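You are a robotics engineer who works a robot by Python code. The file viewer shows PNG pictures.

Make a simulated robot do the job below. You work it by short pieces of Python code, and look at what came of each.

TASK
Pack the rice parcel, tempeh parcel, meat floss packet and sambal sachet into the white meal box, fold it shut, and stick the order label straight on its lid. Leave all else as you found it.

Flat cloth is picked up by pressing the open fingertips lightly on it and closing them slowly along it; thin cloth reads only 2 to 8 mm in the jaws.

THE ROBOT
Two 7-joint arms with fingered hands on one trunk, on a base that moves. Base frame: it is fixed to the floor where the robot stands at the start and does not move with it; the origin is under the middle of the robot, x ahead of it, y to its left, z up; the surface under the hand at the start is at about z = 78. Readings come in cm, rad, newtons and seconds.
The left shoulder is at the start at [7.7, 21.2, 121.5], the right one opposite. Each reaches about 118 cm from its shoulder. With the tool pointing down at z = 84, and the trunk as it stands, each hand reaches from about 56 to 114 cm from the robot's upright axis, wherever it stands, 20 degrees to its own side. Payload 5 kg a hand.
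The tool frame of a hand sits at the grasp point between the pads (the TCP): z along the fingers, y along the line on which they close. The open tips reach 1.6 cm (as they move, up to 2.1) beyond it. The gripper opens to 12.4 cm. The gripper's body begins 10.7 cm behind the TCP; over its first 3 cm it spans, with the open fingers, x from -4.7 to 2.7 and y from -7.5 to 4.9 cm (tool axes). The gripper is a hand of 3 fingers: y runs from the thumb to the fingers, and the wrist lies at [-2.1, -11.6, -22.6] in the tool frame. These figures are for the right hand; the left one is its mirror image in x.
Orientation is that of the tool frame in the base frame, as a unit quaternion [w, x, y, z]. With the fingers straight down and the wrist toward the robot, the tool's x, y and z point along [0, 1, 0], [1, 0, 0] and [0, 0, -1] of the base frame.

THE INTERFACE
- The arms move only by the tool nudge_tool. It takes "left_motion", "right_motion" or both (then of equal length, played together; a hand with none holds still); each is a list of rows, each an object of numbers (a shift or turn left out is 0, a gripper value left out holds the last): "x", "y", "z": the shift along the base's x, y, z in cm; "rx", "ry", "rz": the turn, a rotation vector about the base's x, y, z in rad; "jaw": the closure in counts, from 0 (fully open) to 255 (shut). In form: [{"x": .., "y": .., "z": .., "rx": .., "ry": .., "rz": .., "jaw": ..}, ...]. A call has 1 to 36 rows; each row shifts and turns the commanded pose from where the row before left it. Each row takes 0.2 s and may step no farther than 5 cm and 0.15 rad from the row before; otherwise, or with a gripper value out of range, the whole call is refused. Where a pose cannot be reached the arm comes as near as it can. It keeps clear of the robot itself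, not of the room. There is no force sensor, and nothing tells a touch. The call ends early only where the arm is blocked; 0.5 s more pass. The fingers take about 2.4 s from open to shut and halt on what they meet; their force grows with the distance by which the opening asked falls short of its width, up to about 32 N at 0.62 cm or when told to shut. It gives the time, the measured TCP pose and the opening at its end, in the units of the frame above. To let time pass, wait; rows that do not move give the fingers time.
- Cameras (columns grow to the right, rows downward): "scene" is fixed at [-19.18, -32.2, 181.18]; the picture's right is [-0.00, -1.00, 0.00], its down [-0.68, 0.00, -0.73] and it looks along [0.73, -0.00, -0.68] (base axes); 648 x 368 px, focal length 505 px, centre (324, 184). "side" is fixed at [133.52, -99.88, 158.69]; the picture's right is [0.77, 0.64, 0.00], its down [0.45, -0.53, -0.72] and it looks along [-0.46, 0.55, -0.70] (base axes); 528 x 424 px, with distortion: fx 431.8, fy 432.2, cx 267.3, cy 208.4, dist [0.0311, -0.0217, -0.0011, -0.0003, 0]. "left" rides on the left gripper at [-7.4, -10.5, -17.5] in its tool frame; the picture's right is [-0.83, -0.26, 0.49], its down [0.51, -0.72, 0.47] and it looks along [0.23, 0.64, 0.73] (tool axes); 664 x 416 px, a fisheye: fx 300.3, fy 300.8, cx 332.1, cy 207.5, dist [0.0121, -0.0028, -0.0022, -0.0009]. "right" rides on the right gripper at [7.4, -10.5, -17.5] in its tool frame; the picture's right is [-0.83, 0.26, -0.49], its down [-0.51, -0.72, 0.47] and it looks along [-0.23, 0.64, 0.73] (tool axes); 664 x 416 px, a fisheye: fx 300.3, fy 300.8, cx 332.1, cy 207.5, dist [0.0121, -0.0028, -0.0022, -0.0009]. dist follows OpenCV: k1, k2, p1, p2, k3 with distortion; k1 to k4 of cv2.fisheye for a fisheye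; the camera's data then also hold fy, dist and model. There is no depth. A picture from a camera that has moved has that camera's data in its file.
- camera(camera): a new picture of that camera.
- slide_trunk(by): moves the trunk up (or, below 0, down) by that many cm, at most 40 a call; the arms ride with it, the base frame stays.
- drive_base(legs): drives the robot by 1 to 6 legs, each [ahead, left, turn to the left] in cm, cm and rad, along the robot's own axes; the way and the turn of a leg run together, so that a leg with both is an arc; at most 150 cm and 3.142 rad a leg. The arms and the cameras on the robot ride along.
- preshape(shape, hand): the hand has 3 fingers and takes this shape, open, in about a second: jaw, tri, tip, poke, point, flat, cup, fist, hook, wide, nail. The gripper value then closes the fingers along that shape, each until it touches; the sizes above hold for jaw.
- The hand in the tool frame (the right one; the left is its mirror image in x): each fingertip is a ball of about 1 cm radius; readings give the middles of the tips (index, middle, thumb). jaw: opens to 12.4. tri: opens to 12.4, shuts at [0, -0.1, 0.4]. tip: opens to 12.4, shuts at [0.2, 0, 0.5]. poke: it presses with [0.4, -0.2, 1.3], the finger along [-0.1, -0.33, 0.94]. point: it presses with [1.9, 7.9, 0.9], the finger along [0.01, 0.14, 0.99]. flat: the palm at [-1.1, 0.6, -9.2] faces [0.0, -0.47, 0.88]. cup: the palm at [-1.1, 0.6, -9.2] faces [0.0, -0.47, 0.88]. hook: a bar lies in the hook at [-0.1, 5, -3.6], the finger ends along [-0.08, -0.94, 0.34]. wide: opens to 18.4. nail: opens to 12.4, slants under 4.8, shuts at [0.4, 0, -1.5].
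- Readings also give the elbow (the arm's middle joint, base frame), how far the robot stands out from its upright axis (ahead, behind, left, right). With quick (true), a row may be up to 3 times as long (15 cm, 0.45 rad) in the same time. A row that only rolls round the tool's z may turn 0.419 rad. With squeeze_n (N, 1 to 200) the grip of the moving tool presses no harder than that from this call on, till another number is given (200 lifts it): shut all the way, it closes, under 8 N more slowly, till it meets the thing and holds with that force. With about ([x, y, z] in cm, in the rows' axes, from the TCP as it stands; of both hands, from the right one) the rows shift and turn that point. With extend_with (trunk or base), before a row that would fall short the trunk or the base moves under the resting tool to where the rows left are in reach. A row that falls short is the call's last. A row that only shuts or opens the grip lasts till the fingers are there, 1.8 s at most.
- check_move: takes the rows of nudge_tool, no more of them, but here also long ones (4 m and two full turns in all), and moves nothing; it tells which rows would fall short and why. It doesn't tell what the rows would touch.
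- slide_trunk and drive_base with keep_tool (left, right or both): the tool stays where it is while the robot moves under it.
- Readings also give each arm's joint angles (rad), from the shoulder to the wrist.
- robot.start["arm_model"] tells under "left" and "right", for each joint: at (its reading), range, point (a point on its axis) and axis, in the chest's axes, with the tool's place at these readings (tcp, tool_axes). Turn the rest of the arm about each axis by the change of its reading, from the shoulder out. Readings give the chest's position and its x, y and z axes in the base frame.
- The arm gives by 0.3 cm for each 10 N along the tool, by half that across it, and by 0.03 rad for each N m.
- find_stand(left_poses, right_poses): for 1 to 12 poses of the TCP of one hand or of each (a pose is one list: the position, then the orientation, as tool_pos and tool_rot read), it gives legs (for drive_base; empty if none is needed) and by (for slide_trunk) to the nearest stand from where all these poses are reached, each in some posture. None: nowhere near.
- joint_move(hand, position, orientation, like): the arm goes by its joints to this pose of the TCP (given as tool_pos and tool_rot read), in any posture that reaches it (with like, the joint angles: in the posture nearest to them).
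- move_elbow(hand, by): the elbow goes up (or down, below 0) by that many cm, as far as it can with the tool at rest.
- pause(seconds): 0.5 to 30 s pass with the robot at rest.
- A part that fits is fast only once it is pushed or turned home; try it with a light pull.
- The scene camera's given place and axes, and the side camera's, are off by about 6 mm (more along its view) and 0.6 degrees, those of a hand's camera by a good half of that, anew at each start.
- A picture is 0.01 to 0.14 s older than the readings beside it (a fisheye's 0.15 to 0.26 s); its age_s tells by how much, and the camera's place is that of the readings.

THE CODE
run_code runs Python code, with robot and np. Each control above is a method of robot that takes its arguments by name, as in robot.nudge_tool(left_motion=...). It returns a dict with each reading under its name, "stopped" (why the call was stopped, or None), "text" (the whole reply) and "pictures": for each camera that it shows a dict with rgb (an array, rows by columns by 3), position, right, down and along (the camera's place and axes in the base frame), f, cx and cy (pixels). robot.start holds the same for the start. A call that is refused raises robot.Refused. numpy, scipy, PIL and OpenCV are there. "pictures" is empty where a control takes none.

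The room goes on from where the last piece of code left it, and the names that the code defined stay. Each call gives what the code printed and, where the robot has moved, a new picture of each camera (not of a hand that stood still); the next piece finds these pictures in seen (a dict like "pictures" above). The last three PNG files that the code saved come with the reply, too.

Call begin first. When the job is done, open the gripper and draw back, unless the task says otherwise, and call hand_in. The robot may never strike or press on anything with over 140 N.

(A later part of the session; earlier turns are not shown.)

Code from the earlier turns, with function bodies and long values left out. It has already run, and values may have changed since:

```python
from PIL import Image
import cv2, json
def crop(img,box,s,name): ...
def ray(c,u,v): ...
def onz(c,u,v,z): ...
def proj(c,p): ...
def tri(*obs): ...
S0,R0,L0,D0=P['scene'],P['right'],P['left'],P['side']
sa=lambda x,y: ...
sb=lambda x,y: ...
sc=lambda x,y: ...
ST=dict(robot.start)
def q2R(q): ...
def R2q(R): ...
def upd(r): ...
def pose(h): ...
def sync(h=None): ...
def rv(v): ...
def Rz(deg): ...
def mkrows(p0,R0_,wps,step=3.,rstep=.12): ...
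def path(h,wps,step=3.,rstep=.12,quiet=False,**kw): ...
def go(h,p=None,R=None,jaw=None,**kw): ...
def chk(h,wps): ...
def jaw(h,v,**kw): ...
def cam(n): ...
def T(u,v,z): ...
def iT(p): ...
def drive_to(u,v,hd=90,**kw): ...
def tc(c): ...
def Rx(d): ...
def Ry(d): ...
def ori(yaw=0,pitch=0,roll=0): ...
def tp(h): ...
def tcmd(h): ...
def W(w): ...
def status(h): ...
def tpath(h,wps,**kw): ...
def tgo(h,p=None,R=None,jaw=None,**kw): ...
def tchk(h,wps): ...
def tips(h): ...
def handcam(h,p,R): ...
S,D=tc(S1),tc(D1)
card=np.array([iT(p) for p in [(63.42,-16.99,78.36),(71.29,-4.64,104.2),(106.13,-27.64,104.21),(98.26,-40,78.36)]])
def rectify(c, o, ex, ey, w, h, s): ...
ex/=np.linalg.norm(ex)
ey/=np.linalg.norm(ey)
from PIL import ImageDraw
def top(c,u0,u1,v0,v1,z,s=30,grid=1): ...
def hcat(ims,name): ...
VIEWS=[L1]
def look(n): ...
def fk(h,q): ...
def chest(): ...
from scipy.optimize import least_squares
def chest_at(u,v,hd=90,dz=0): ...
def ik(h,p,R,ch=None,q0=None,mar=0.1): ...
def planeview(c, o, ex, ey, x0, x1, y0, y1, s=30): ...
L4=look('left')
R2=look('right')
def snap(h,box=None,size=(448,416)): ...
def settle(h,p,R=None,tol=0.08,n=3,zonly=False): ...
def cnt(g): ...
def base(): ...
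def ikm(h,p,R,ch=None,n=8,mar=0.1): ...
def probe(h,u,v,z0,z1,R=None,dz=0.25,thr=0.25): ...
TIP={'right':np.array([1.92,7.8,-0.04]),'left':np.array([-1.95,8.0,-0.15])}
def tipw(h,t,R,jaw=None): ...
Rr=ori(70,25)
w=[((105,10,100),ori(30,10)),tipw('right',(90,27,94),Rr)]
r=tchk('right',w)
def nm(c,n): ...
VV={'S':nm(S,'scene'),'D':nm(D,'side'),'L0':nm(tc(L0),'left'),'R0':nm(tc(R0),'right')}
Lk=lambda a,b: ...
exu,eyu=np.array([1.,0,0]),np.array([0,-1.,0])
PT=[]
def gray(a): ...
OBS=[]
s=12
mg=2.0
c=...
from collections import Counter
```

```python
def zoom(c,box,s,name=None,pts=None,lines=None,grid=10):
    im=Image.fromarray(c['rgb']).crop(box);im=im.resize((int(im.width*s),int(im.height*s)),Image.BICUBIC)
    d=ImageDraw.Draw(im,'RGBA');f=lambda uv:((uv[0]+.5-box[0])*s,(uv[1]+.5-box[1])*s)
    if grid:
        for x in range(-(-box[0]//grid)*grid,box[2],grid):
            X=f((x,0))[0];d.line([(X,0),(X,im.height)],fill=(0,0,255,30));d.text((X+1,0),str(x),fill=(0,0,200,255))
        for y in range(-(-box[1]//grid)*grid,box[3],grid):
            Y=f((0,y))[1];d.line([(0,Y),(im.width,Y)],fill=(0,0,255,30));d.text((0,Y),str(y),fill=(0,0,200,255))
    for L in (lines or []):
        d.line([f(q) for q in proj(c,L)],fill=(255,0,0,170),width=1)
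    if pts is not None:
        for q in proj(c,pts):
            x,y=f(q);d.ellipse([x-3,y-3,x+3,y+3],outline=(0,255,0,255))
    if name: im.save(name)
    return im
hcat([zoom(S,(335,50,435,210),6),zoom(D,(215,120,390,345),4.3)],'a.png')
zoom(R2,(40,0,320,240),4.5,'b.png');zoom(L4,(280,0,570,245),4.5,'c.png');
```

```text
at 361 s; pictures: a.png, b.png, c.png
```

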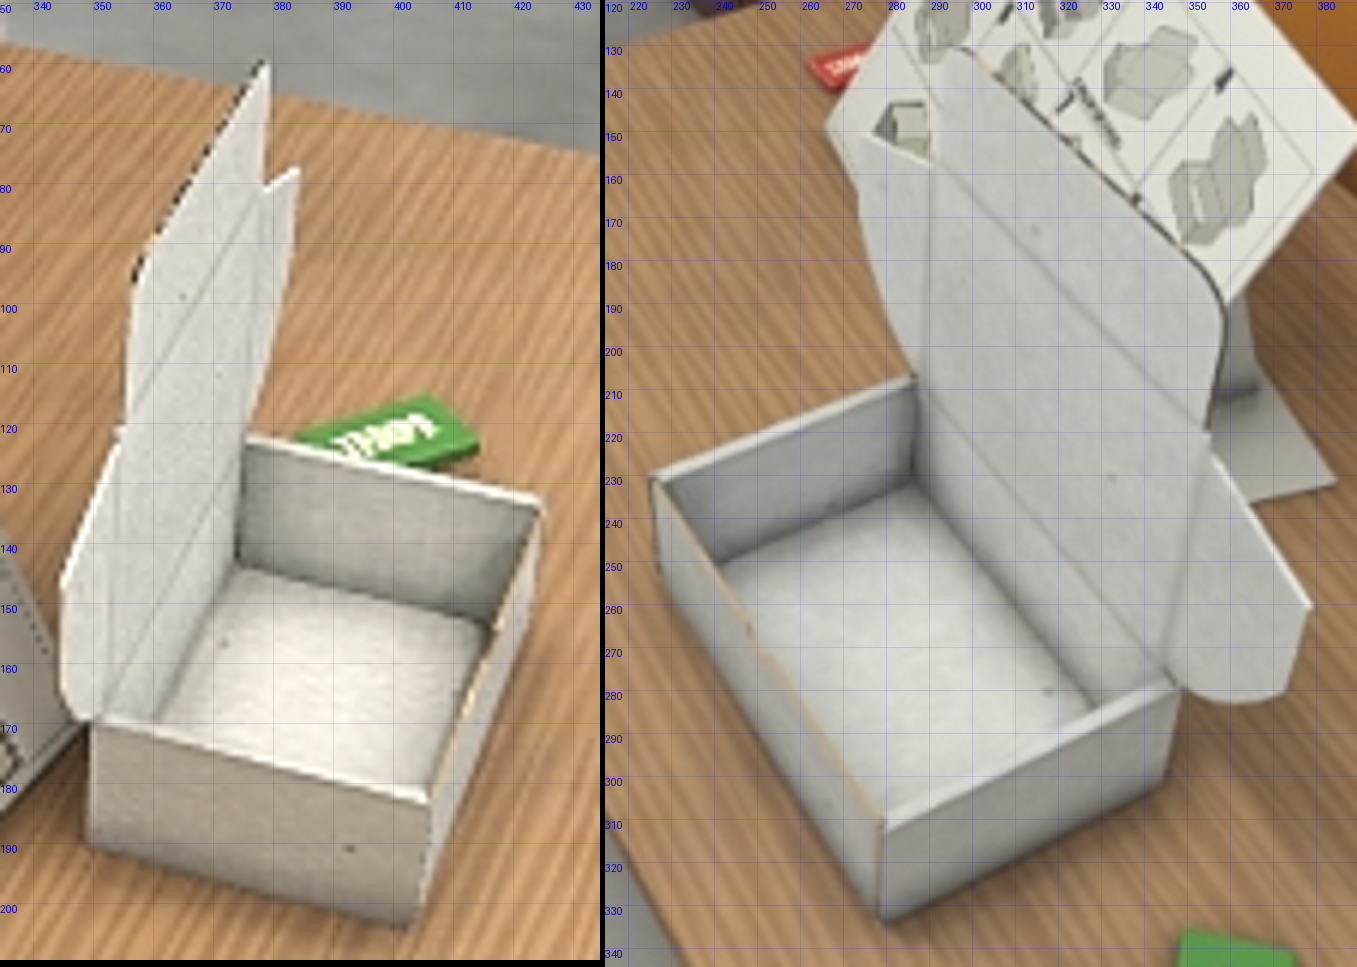

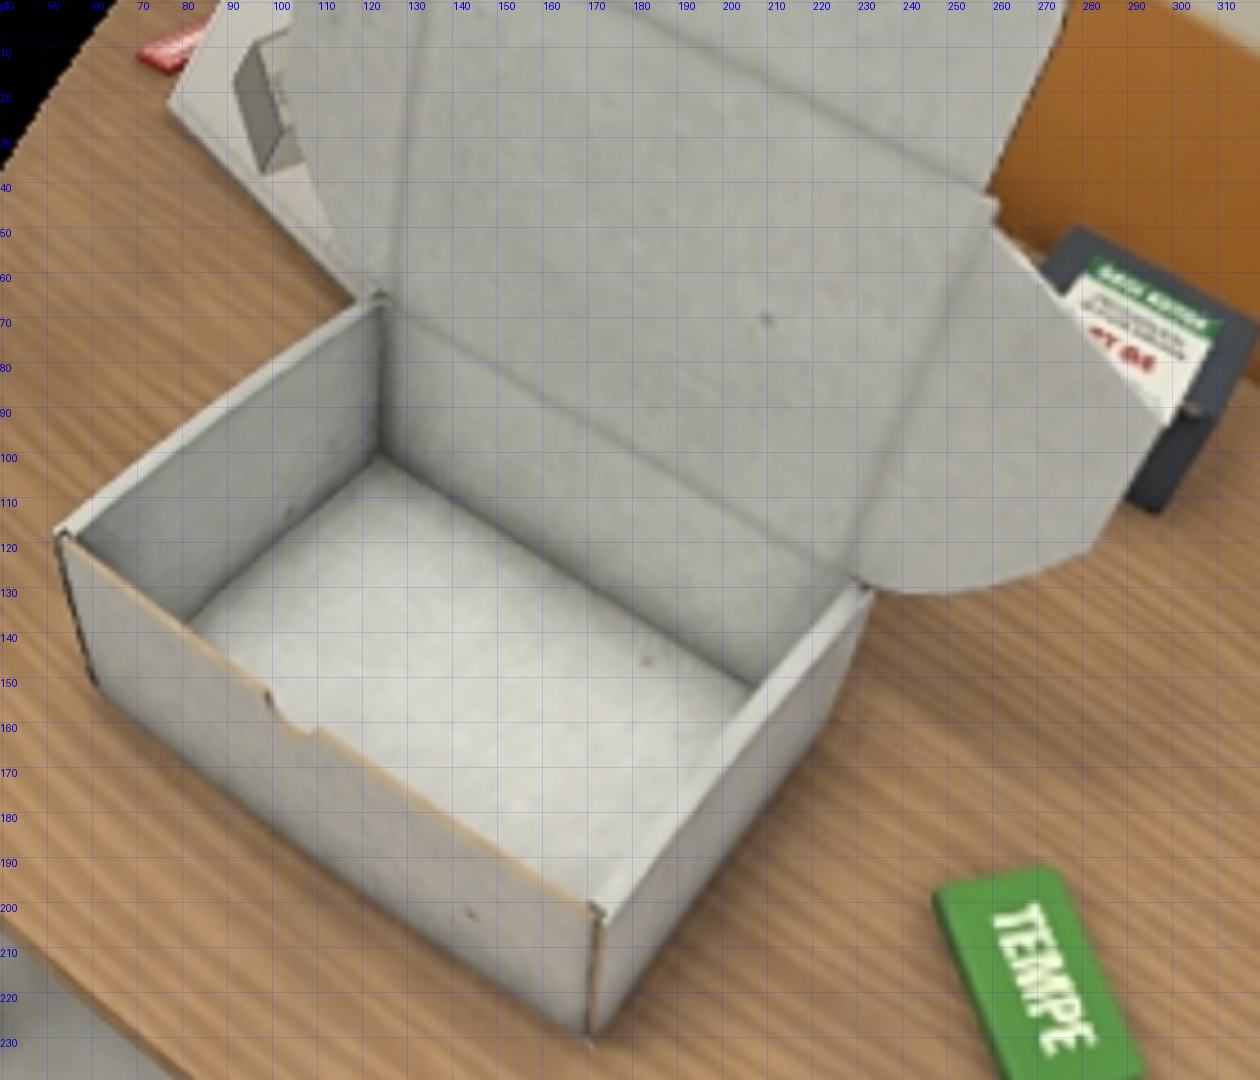

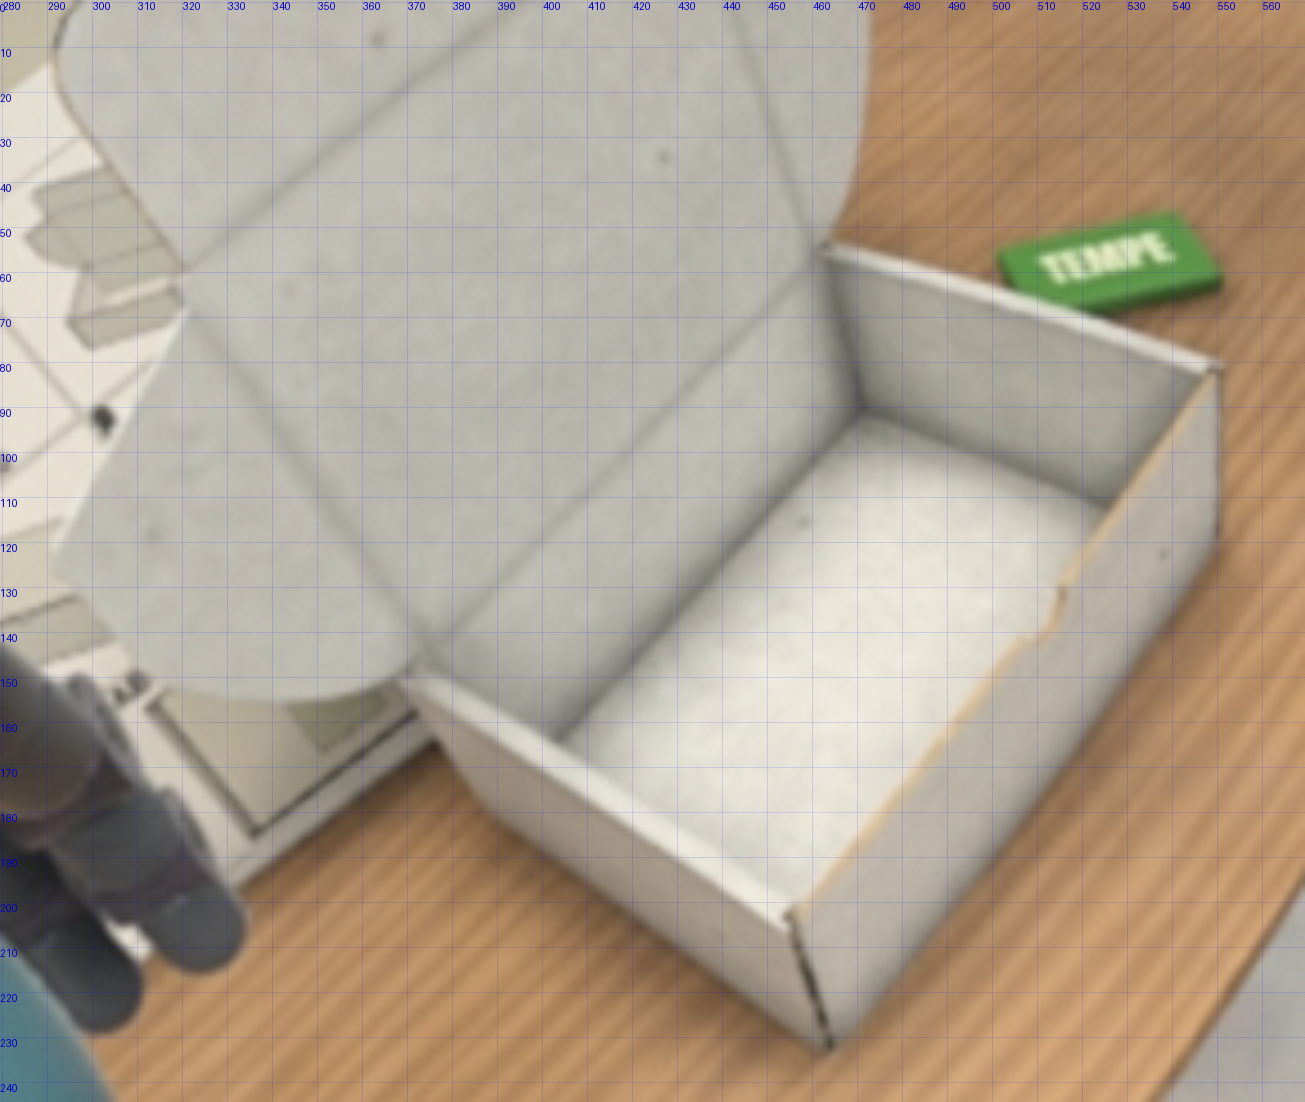

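```python
zz={'S':lambda x,y:(335+x/6-.5,50+y/6-.5),'D':lambda x,y:(215+(x-605)/4.3-.5,120+y/4.3-.5),'R2':lambda x,y:(40+x/4.5-.5,y/4.5-.5),'L4':lambda x,y:(280+x/4.5-.5,y/4.5-.5)}
MAN={'A':dict(S=(428,803),D=(652,477),R2=(55,531),L4=(783,930)),'B':dict(S=(543,495),D=(886,832),R2=(608,924),L4=(1222,362)),
'C':dict(S=(93,722),L4=(400,684)),'Dd':dict(D=(1180,693),R2=(875,595)),'dotT':dict(S=(182,297),D=(1036,229),L4=(377,39)),
'dotL':dict(S=(219,374),D=(1111,478),R2=(767,319),L4=(664,157)),'dotF':dict(S=(224,643),D=(1047,691),R2=(647,660),L4=(804,522)),
'dotW':dict(R2=(472,916),L4=(1163,554)),'tipR':dict(S=(298,169),D=(1312,605),R2=(1168,423)),'tipL':dict(S=(62,583),D=(873,135),L4=(53,566)),
'lidR':dict(D=(1212,434),R2=(997,202)),'lowR':dict(D=(1285,692),R2=(1090,550)),'botL':dict(S=(415,926),R2=(95,688),L4=(830,1050),D=(661,575)),'botR':dict(D=(882,922),R2=(590,1040),L4=(1218,540))}
OB=list(OBS);X0=[p[0] for p in PT];names=[str(i) for i in range(len(PT))]
for n,o in MAN.items():
    i=len(X0);names.append(n)
    for k,xy in o.items(): OB.append((i,k,np.array(zz[k](*xy))))
    X0.append(tri(*[(VV[k],*zz[k](*xy)) for k,xy in o.items()])[0])
X0=np.array(X0);CN=['scene','side','left','right']
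def corr(c,m):
    B=np.array([c['right'],c['down'],c['along']]).T;B2=B@rv(m[3:]);d=dict(c)
    d['position']=c['position']+B@m[:3];d['right'],d['down'],d['along']=B2.T;return d
VK=sorted(set(k for _,k,_ in OB if k[0] in 'LR'))
def res(x):
    M=x[:24].reshape(4,6);X=x[24:24+3*len(X0)].reshape(-1,3);J=x[24+3*len(X0):].reshape(-1,3)
    C={k:corr(VV[k],M[CN.index(VV[k]['name'])]) for k in set(k for _,k,_ in OB)}
    for j,k in enumerate(VK): C[k]['position']=C[k]['position']+J[j]
    r=[(proj(C[k],X[i])[0]-uv)/0.6 for i,k,uv in OB]
    pr=(M/np.array([[.6]*3+[.01]*3]*2+[[.35]*3+[.006]*3]*2)).ravel()
    return np.r_[np.concatenate(r),pr,J.ravel()/0.08,(X[15,2]-78.95)/.08,(X[names.index('dotF'),2]-78.35)/.15]
x0=np.r_[np.zeros(24),X0.ravel(),np.zeros(3*len(VK))]
so=least_squares(res,x0,loss='soft_l1',max_nfev=30)
MC=dict(zip(CN,so.x[:24].reshape(4,6)));XX=so.x[24:24+3*len(X0)].reshape(-1,3)
print('rms px',np.sqrt(np.mean(so.fun[:2*len(OB)]**2))*.6)
for k,v in MC.items(): print(k,v[:3],np.degrees(v[3:]))
for n,p in list(zip(names,XX))[13:]: print(n,p)
```

```text
rms px 0.5572011246771341
scene [-0.4   0.47 -0.96] [ 0.24  0.16 -0.23]
side [-0.17  0.32 -0.47] [ 0.17 -0.17  0.01]
left [-0.03  0.24 -0.28] [ 0.02 -0.03 -0.11]
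right [-0.21  0.52 -0.41] [-0.29 -0.23 -0.13]
13 [ 9.21  8.87 80.55]
14 [86.57 18.35 79.26]
15 [ 8.46 53.68 78.93]
16 [11.04 42.18 78.84]
17 [56.06 18.32 79.31]
A [48.94  7.97 86.44]
B [73.92  7.82 86.64]
C [48.86 24.29 86.4 ]
Dd [74.05 24.01 86.55]
dotT [ 59.13  24.15 104.2 ]
dotL [67.02 24.05 94.81]
dotF [66.32 22.45 78.39]
dotW [68.91  7.7  82.08]
tipR [80.09 24.16 99.12]
tipL [42.9  24.44 98.84]
lidR [ 72.63  24.23 102.51]
lowR [80.03 24.01 93.51]
botL [49.13  7.83 78.49]
botR [73.72  7.77 78.49]
at 361 s; pictures: none, as the robot has not moved
```

```python
def fix(c,n):
    d=corr(tc(c),MC[n]);d['name']=n;return d
def look(n):
    c=fix(cam(n),n);VIEWS.append(c);return c
BX=dict(u=61.46,v=24.3,yaw=-0.5,a=0.,L=0.,R=0.,T=0.)
HZ=86.25;LL=16.25;HW=11.2;FW=7.45;TL=7.6
def boxF(b): return np.array([b['u'],b['v'],HZ]),Rz(b['yaw'])
def bpt(b,x,y,z):   # box frame: x right, y back (0 at hinge), z absolute
    o,R=boxF(b);return o+R@np.array([x,y,z-HZ])
def lidp(b,x,h,n=0): # x along hinge, h along the lid, n outward normal
    o,R=boxF(b);return o+R@Rx(b['a'])@np.array([x,n,h])
def flapp(b,s,r,h,n=0): # s=+1 right, -1 left; n outward
    t=np.radians(b['R' if s>0 else 'L'])
    return lidp(b,s*(HW+r*np.cos(t)+n*np.sin(t)),h,-r*np.sin(t)+n*np.cos(t))
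def topp(b,x,r,n=0):
    t=np.radians(b['T']);return lidp(b,x,LL+r*np.cos(t)+n*np.sin(t),-r*np.sin(t)+n*np.cos(t))
FL=[(0,.3),(1.5,.6),(3,1.3),(4.5,2.5),(6,4.3),(7.0,6.2),(7.45,7.25),(7.45,12.75),(0,15.65)]
def model(b):
    L=[[bpt(b,x,y,86.5) for x,y in[(-12.53,0),(-12.53,-16.4),(12.53,-16.4),(12.53,0)]],
       [bpt(b,x,y,86.5) for x,y in[(-11.65,0),(-11.65,-16.1),(11.65,-16.1),(11.65,0)]],
       [bpt(b,x,y,78.2) for x,y in[(-12.4,0),(-12.4,-16.4),(12.4,-16.4),(12.4,0)]],
       [lidp(b,x,h) for x,h in[(-HW,0),(-HW,LL),(HW,LL),(HW,0),(-HW,0)]],
       [topp(b,x,r) for x,r in[(-10.75,0),(-10.75,5.6),(-10.2,7),(-8.8,TL),(8.8,TL),(10.2,7),(10.75,5.6),(10.75,0)]]]
    for s in(1,-1): L.append([flapp(b,s,r,h) for r,h in FL])
    out=[]
    for l in L:
        l=np.array(l);out.append(np.concatenate([np.linspace(l[i],l[i+1],6) for i in range(len(l)-1)]))
    return out
ZB={}
def view(cs,b=None,name='a.png',H=620,ov=True,pad=14,pts=None):
    b=b or BX;ims=[];x=0;ZB[name]=[]
    for c in cs:
        uv=proj(c,np.concatenate(model(b)));h,w=c['rgb'].shape[:2]
        box=(int(max(0,uv[:,0].min()-pad)),int(max(0,uv[:,1].min()-pad)),int(min(w,uv[:,0].max()+pad)),int(min(h,uv[:,1].max()+pad)))
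        if box[2]-box[0]<20 or box[3]-box[1]<20: box=(0,0,w,h)
        s=min(H/(box[3]-box[1]),H*1.15/(box[2]-box[0]))
        im=zoom(c,box,s,lines=model(b) if ov else None,grid=0,pts=pts);ims.append(im);ZB[name].append((x,x+im.width,c,box,s));x+=im.width+5
    hcat(ims,name)
def pk(x,y,name='a.png'):
    for x0,x1,c,box,s in ZB[name]:
        if x0<=x<=x1: return c,box[0]+(x-x0)/s-.5,box[1]+y/s-.5
view([look('scene'),look('side'),look('right')])
```

```text
at 361 s; pictures: a.png
```

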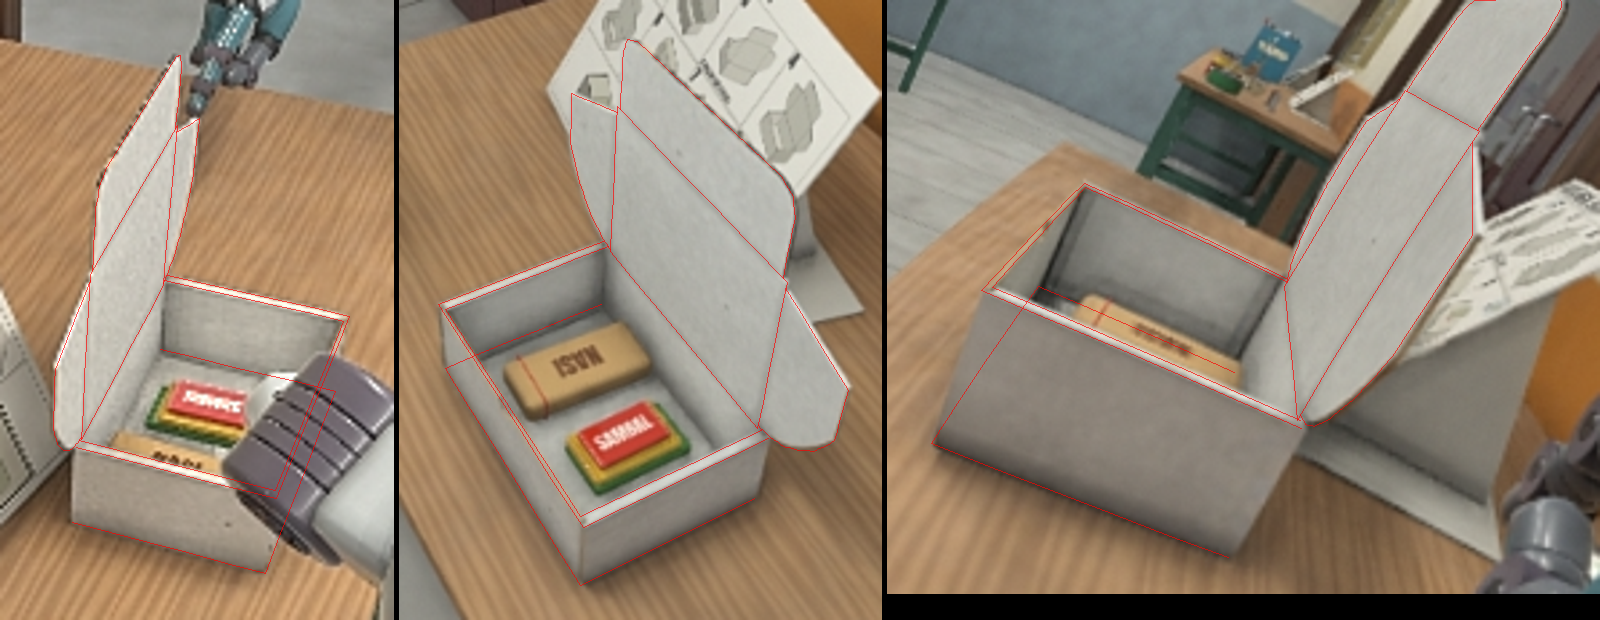

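```python
tgo('left',(22,0,100),ori(-50,15))
Rr=ori(85,35)
TIP['right']=np.array([1.85,7.7,0.0])
def arc(b,s,ang,r=5.6,h=7.0,n=1.15):
    bb=dict(b);bb['R' if s>0 else 'L']=ang;return flapp(bb,s,r,h,n)
w=[tipw('right',(88,28,93.3),Rr),tipw('right',arc(BX,1,-12),Rr)]
r=tchk('right',w+[tipw('right',arc(BX,1,a),Rr) for a in(30,60,90,120)])
if 'every row' in r['text']:
    tpath('right',w,step=2)
    print(ST['right_joint angles'],iT(ST['right_elbow']),tips('right'))
    tpath('right',[tipw('right',arc(BX,1,a),Rr) for a in(0,6,12,18,24,30)],step=1)
    print(tips('right'))
    view([look('scene'),look('side'),look('right')],dict(BX,R=30))
```

```text
left pos [21.91  0.19 99.96] err [-0.09  0.19 -0.04] rerr [0.004, 0.004, 0.001] gap 0.0 t 362.6
right every row is in reach
right pos [84.36 27.68 88.92] err [ 0.   -0.06  0.09] rerr [-0.004, -0.001, -0.0] gap 0.0 t 365.0
[1.201, 0.579, -0.328, 1.23, 1.897, -1.496, -1.292] [107.68 -15.82  92.92] [[77.93 26.43 93.3 ]
 [89.19 28.74 94.27]
 [82.99 25.53 93.68]]
right pos [84.6  23.61 88.86] err [ 0.08 -0.04  0.03] rerr [-0.006, 0.0, -0.001] gap 0.0 t 367.6
[[78.01 22.29 93.42]
 [89.43 24.67 94.2 ]
 [83.22 21.47 93.63]]
at 368 s; pictures: scene, right, left, side, a.png
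```

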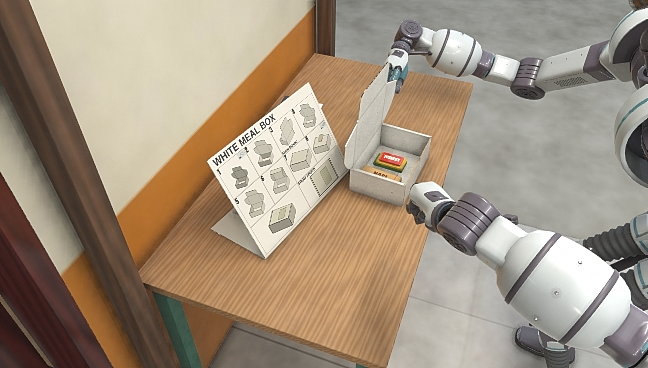

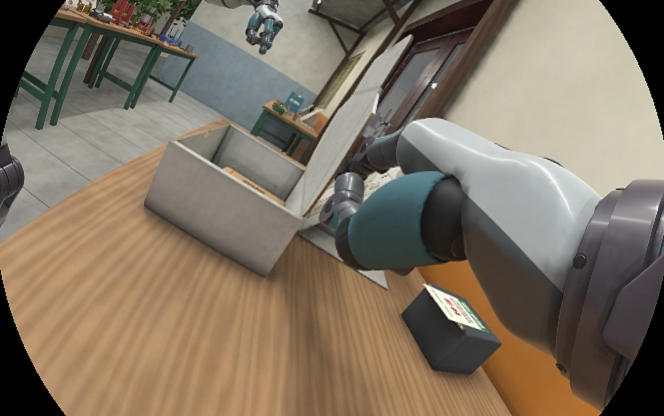

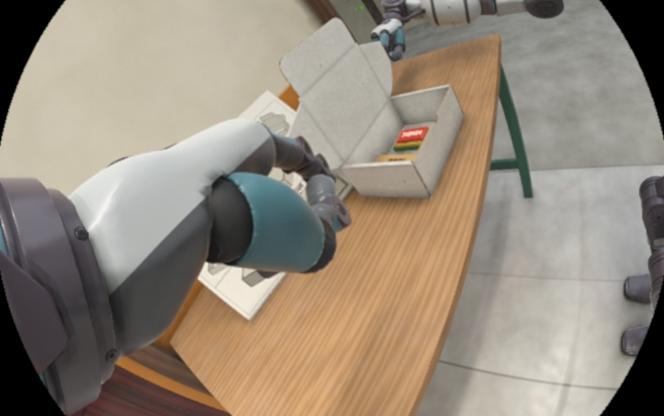

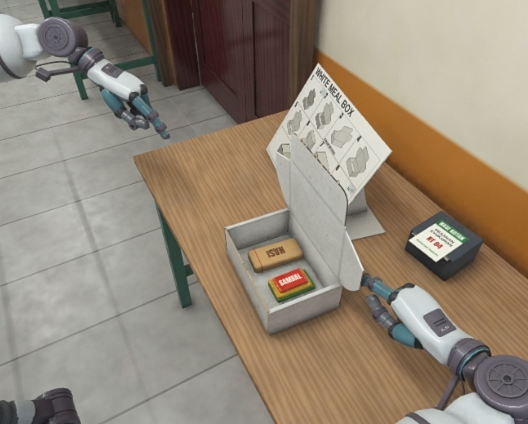

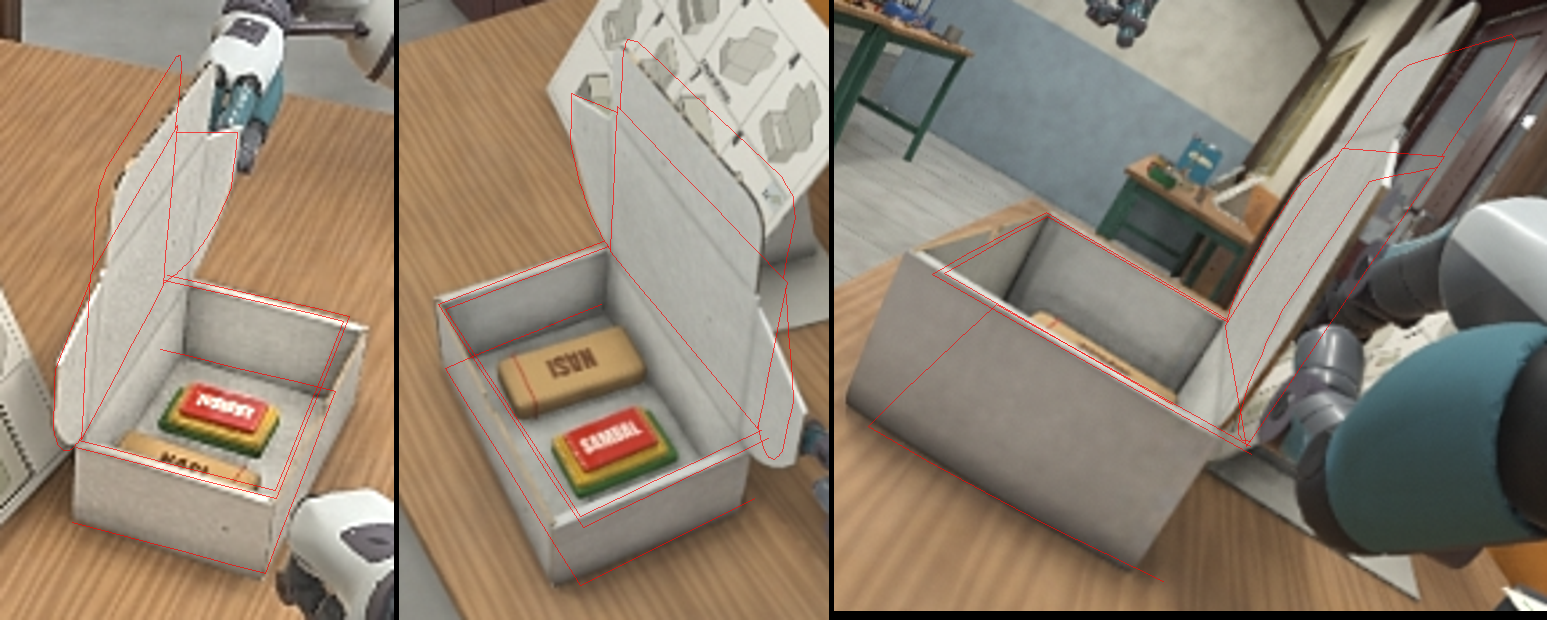

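```python
tpath('right',[tipw('right',(79,26.5,93.3),Rr),tipw('right',(86,27,93.3),Rr)],step=1.5)
upd(robot.preshape(shape='poke',hand='left'));print(ST['left_fingertips'])
tgo('left',(12,12,108),ori(0,0,30))
upd(robot.pause(seconds=0.5));print(ST['left_fingertips'])
c=look('scene');p,R=tp('left')
hcat([planeview(c,p,-R[:,1],-R[:,2],-11,16,-4,22,24),snap('left')],'b.png')
view([c,look('side'),look('right')],dict(BX,yaw=-5.5,v=23.2,u=61.5))
```

```text
right pos [92.46 28.3  88.85] err [ 0.01  0.   -0.03] rerr [-0.002, 0.005, -0.001] gap 11.89 t 369.6
[[-0.5, 0.61, 0.46], [1.31, -0.45, -5.44], [-1.69, -0.19, -4.4]]
left pos [ 11.85  12.22 107.98] err [-0.15  0.22 -0.02] rerr [-0.002, -0.001, -0.003] gap 0.0 t 373.7
[[-0.5, 0.12, 0.47], [1.31, -0.34, -5.63], [-0.81, -0.5, -4.95]]
at 374 s; pictures: scene, right, left, side, b.png, a.png
```

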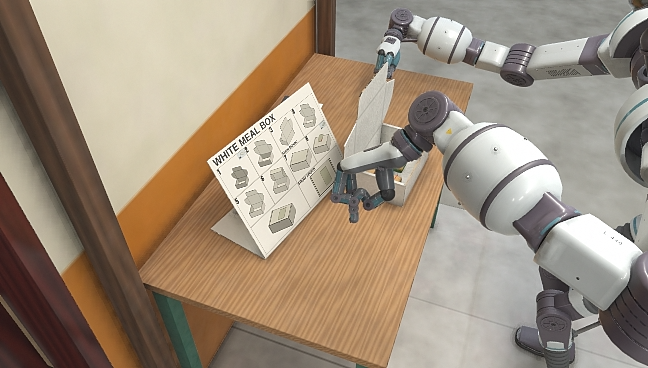

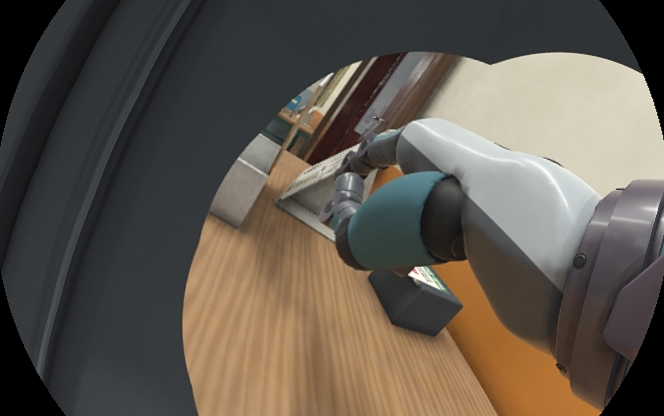

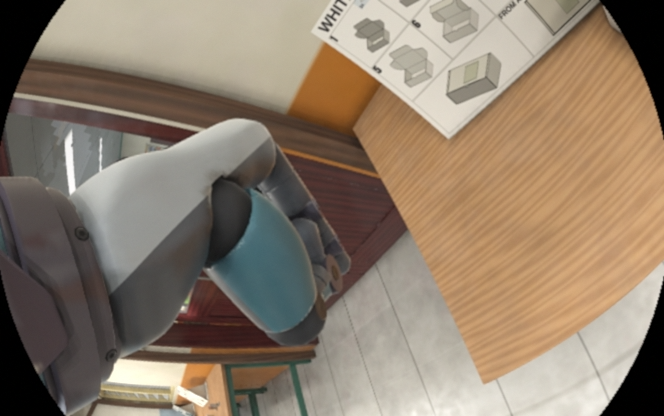

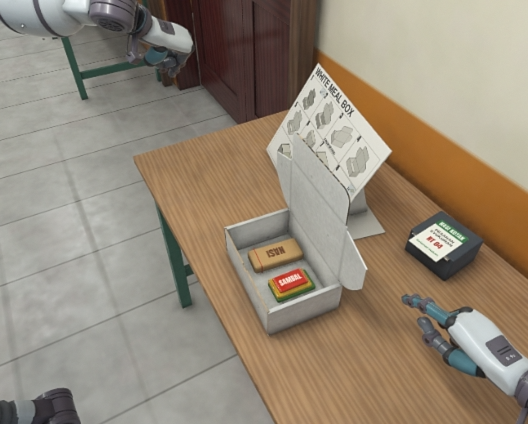

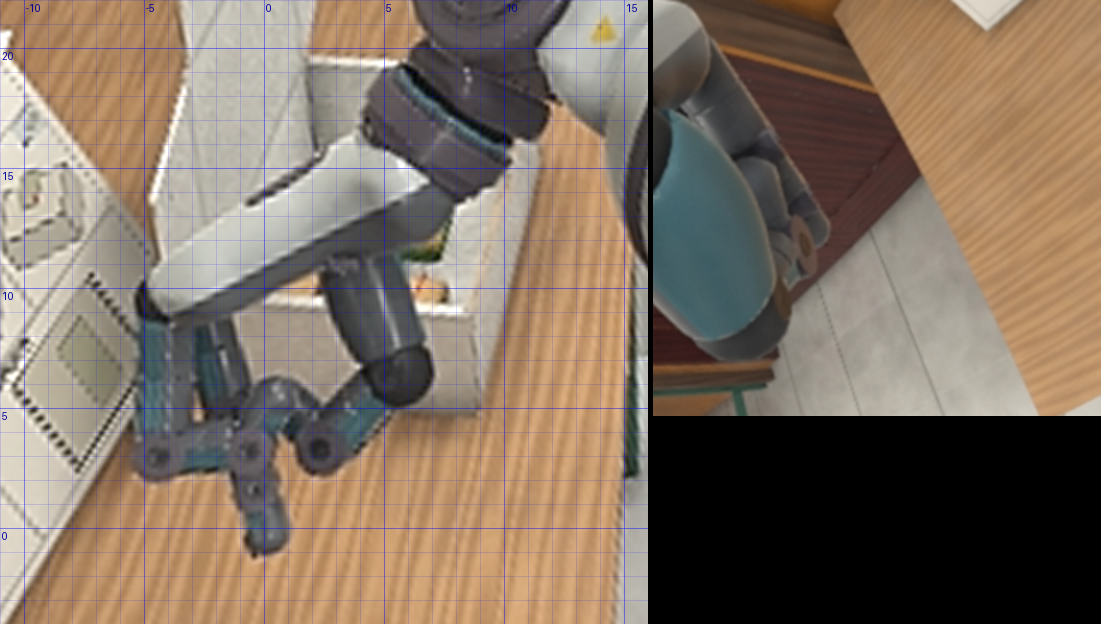

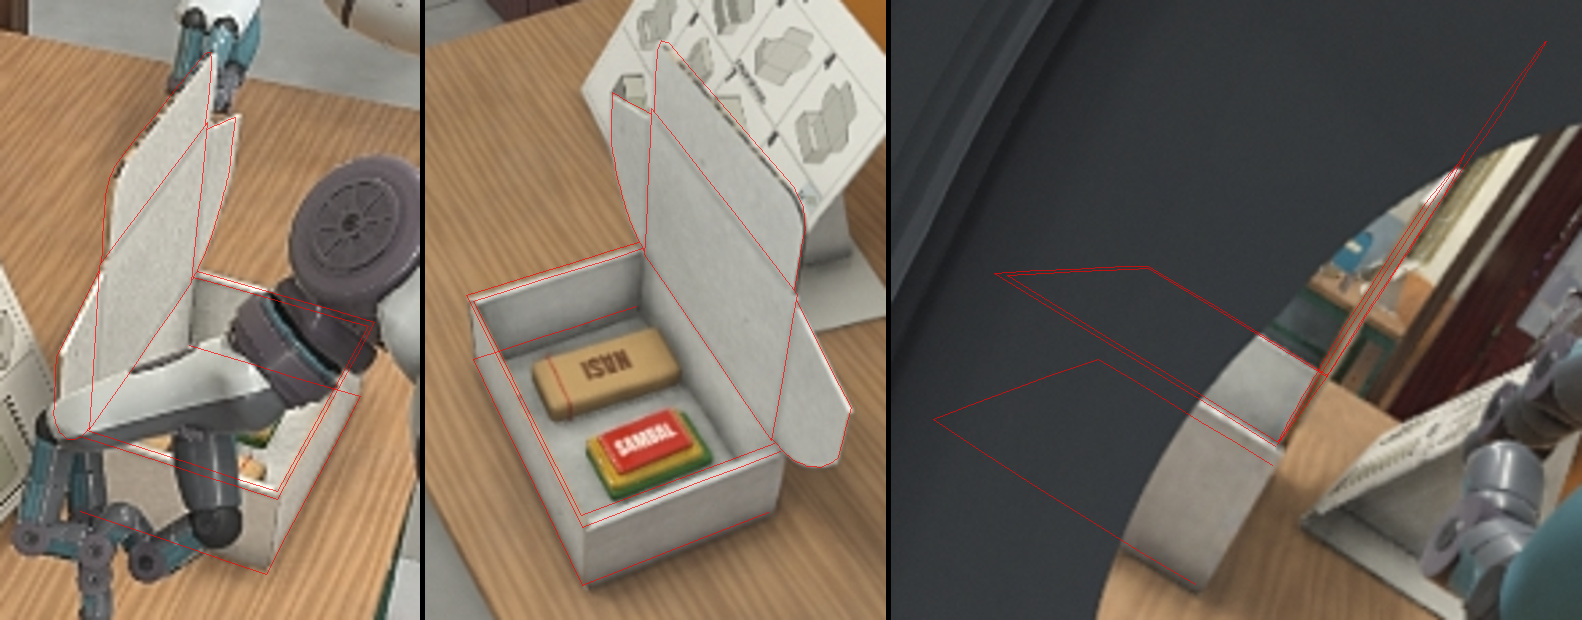

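```python
BX.update(yaw=-5.5,v=23.35,u=61.55)
tgo('left',(30,4,102),ori(-10,0))
upd(robot.preshape(shape='jaw',hand='left'));jaw('left',cnt(3.2))
tgo('right',(98,27,90),Rr)
drive_to(64,-58)
ph=bpt(BX,-4,-16.25,84);Rh=ori(-5.5,0)
print(ph,[(q.round(1).tolist(),el.round().tolist(),round(m,2)) for q,el,m in ikm('left',ph,Rh,n=6)[:4]])
tchk('left',[(ph+[0,0,10],Rh),(ph,Rh)])
Rr=ori(80,30)
tchk('right',[tipw('right',(88,28,93.3),Rr)]+[tipw('right',arc(BX,1,a),Rr) for a in(0,30,60,90,130)]);
```

```text
left pos [ 29.96   3.92 102.04] err [-0.04 -0.08  0.04] rerr [0.001, 0.006, -0.003] gap 0.0 t 376.0
left gap 3.25 [[-0.79, 2.61, 0.56], [1.56, 2.56, 0.46], [0.05, -2.84, 0.37]]
right pos [98.24 27.03 90.01] err [0.24 0.03 0.01] rerr [-0.002, 0.002, -0.003] gap 11.89 t 380.0
robot at [ 64.14 -58.37   0.  ] 90.3716678879081
[56.01  7.56 84.  ] [([1.1, 0.6, -0.8, 2.1, 0.4, -1.6, 0.8], [19.0, -26.0, 89.0], 0.36), ([1.1, 0.6, -0.8, 2.1, 0.4, -1.6, 0.9], [17.0, -25.0, 91.0], 0.36), ([1.2, 0.7, -0.9, 2.1, 0.5, -1.6, 1.0], [16.0, -24.0, 93.0], 0.36), ([2.0, 0.8, -1.8, 2.1, 0.7, -1.2, 1.5], [11.0, -15.0, 118.0], 0.36)]
left every row is in reach
right every row is in reach
at 382 s; pictures: scene, right, left, side
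```

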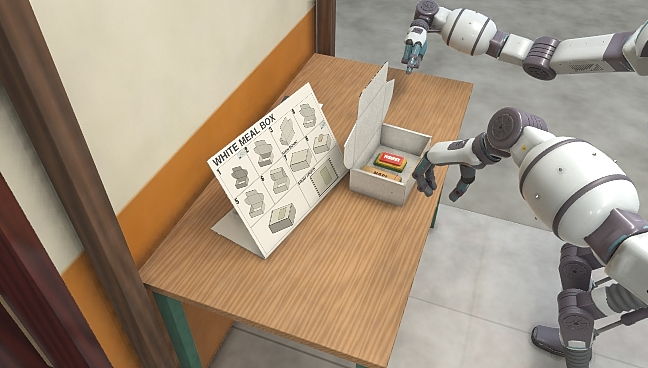

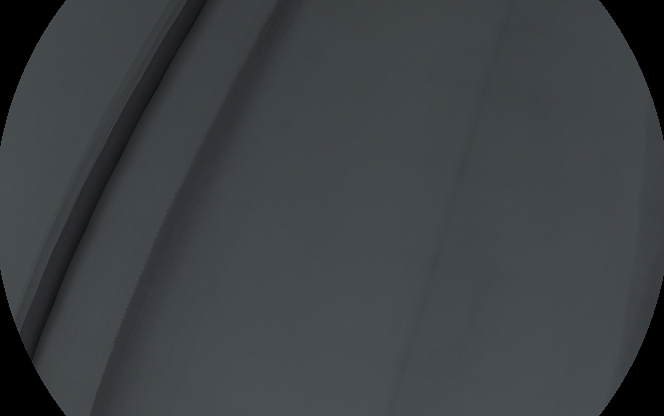

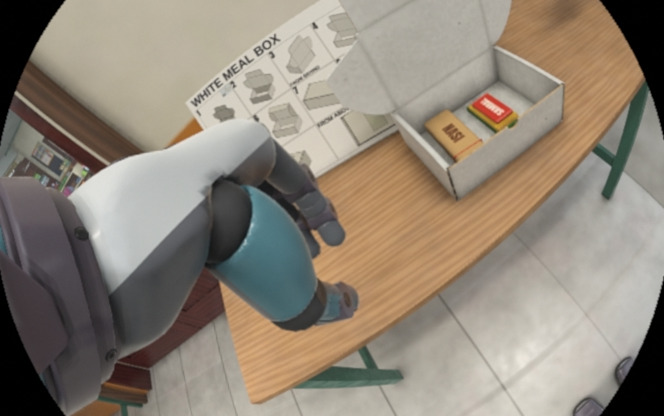

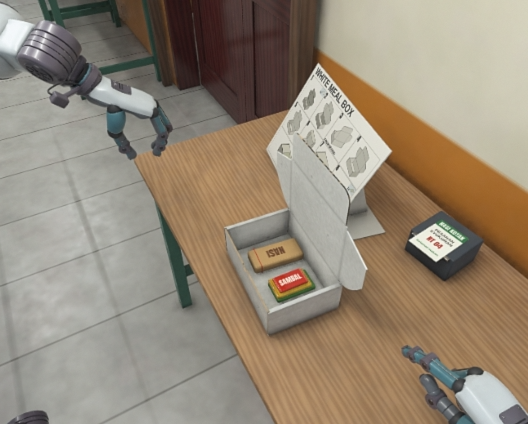

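```python
tpath('right',[((104,12,96),ori(50,20)),((106,-6,102),ori(25,10))])
drive_to(85,-54);drive_to(85,-54,108)
print(tp('left')[0],tp('right')[0])
tchk('left',[(ph+[-12,-4,14],Rh),(ph+[0,0,10],Rh),(ph,Rh)])
Rr=ori(78,30)
tchk('right',[tipw('right',(92,28,95),Rr),tipw('right',(88,28,93.3),Rr)]+[tipw('right',arc(BX,1,a),Rr) for a in(0,30,60,90,130)]);
```

```text
right pos [106.    -6.06 102.15] err [-0.   -0.06  0.15] rerr [0.008, 0.001, -0.001] gap 11.89 t 384.7
robot at [ 84.98 -53.99   0.  ] 89.85600587229037
robot at [ 85.28 -54.12   0.  ] 108.13335953696362
[ 38.09 -10.49 102.08] [109.57   8.49 102.03]
left every row is in reach
right every row is in reach
at 390 s; pictures: scene, right, left, side
```

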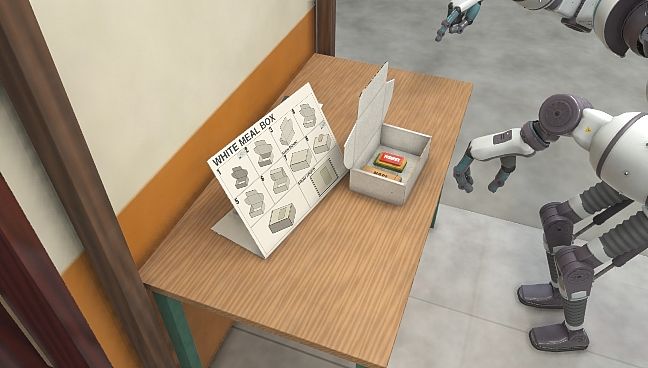

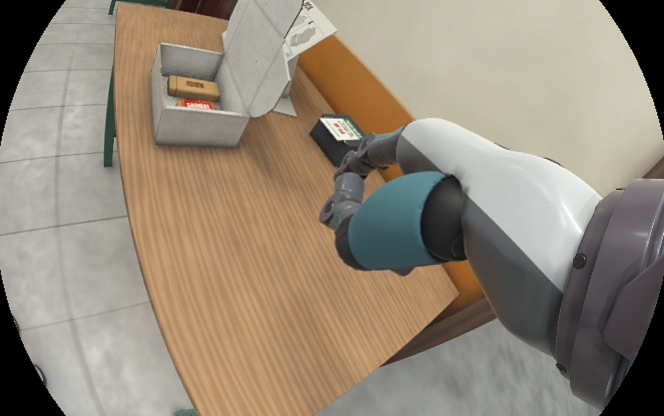

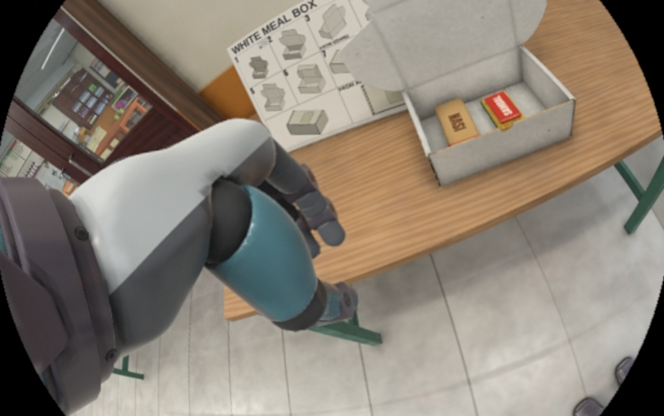

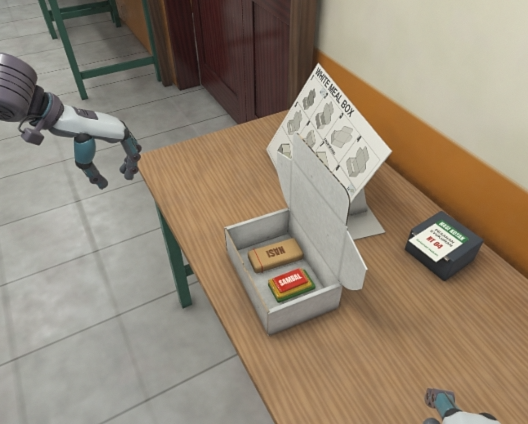

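```python
tpath('left',[(ph+[-8,-4,14],Rh),(ph+[0,0,8],Rh),(ph+[0,0,4.5],Rh)],step=2.5)
print(ST['left_joint angles'],iT(ST['left_elbow']))
c=look('left');view([look('scene'),look('side'),c],pts=tips('left'))
```

```text
left pos [55.91  7.64 88.51] err [-0.1   0.08  0.01] rerr [0.003, -0.004, -0.001] gap 3.31 t 393.3
[-0.838, 2.334, 1.045, 2.114, 0.862, -0.841, 1.23] [ 20.99 -29.98 128.08]
at 393 s; pictures: scene, left, side, a.png
```

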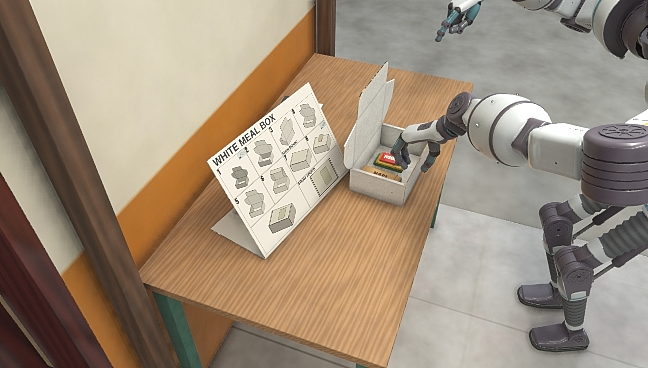

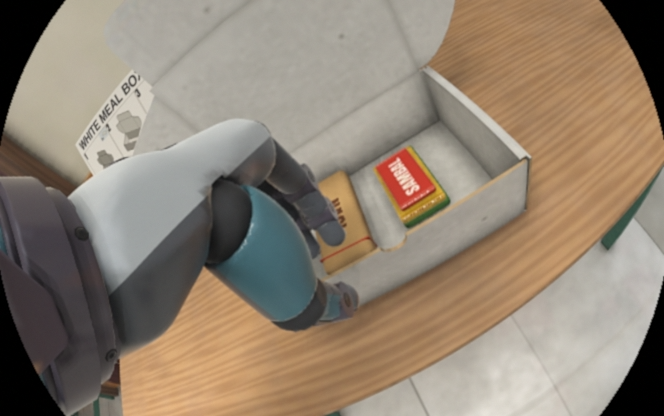

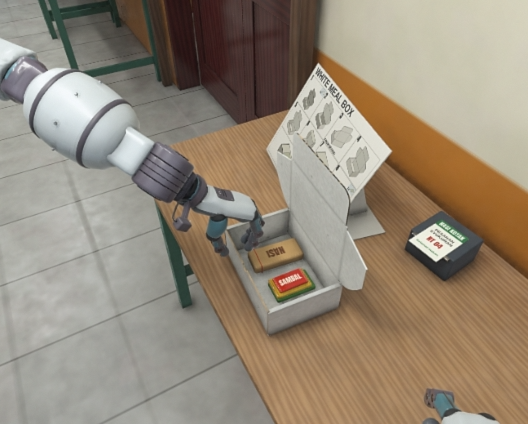

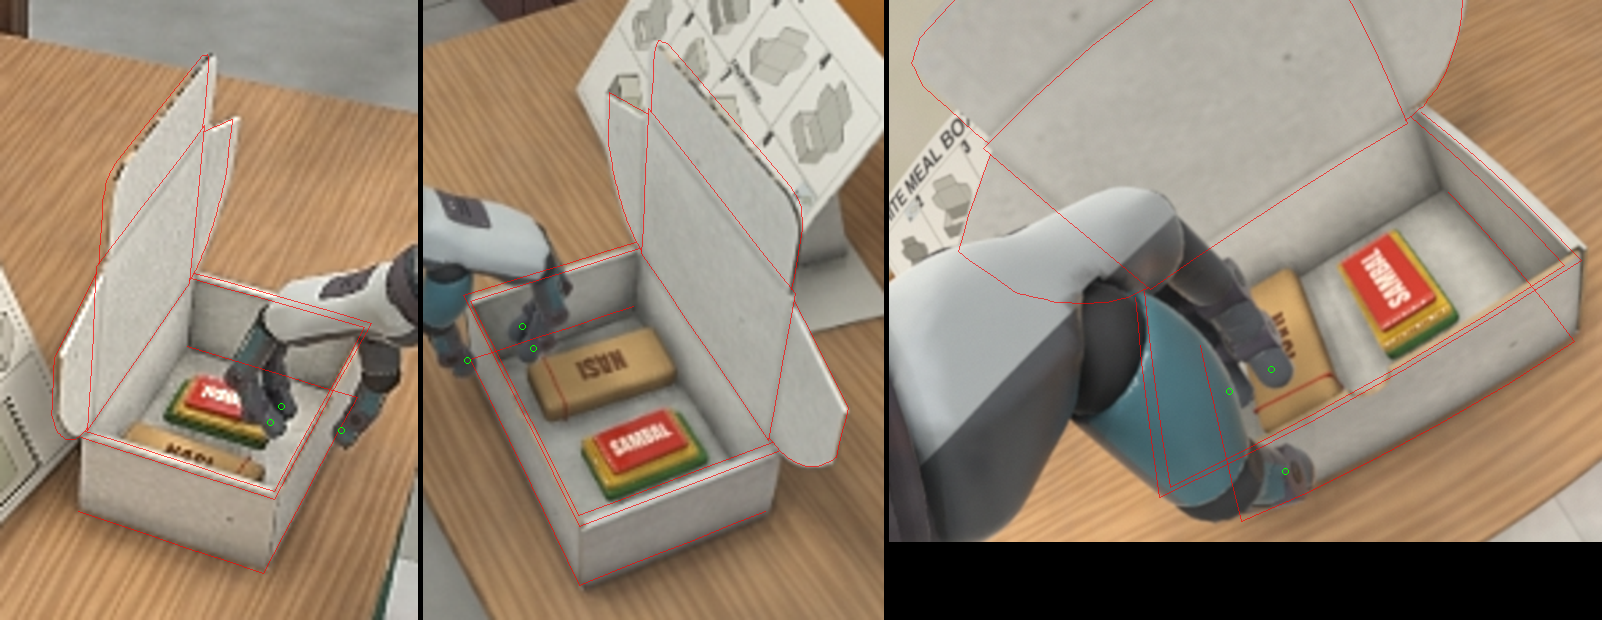

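```python
tgo('left',ph+[0,0.1,0],Rh,step=1.5)
jaw('left',cnt(1.0),squeeze_n=20);jaw('left',255,squeeze_n=20);upd(robot.pause(seconds=0.7));print(ST['left_fingertips'],ST['left_finger_gap'])
BX.update(yaw=-0.5,v=24.3,u=61.46)
ph=bpt(BX,-4,-16.25,84);Rh=ori(-1,0)
tgo('left',ph,Rh,step=0.3,rstep=.015)
tgo('left',ph+[0,0,-0.5],Rh,step=0.25)
print(ST['left_fingertips'])
c=look('left');view([look('scene'),look('side'),c],pts=tips('left'))
```

```text
left pos [55.96  7.72 84.06] err [-0.05  0.06  0.06] rerr [0.003, -0.004, -0.001] gap 3.31 t 394.9
left gap 1.03 [[-0.77, 0.97, 0.36], [1.63, 1.33, 0.44], [-0.16, -1.09, 0.19]]
left gap 0.59 [[-0.85, 0.86, 0.26], [1.5, 0.98, 0.29], [-0.07, -0.87, 0.16]]
[[-0.85, 0.86, 0.26], [1.5, 0.98, 0.29], [-0.07, -0.87, 0.16]] 0.59
left pos [57.2   8.13 83.88] err [-0.12  0.05 -0.12] rerr [0.003, -0.004, -0.008] gap 0.59 t 399.6
left pos [57.22  8.18 83.88] err [-0.09  0.09  0.38] rerr [0.005, -0.003, -0.008] gap 0.59 t 400.3
[[-0.79, 0.86, 0.33], [1.53, 0.81, 0.42], [-0.09, -1.01, 0.18]]
at 400 s; pictures: scene, right, left, side, a.png
```

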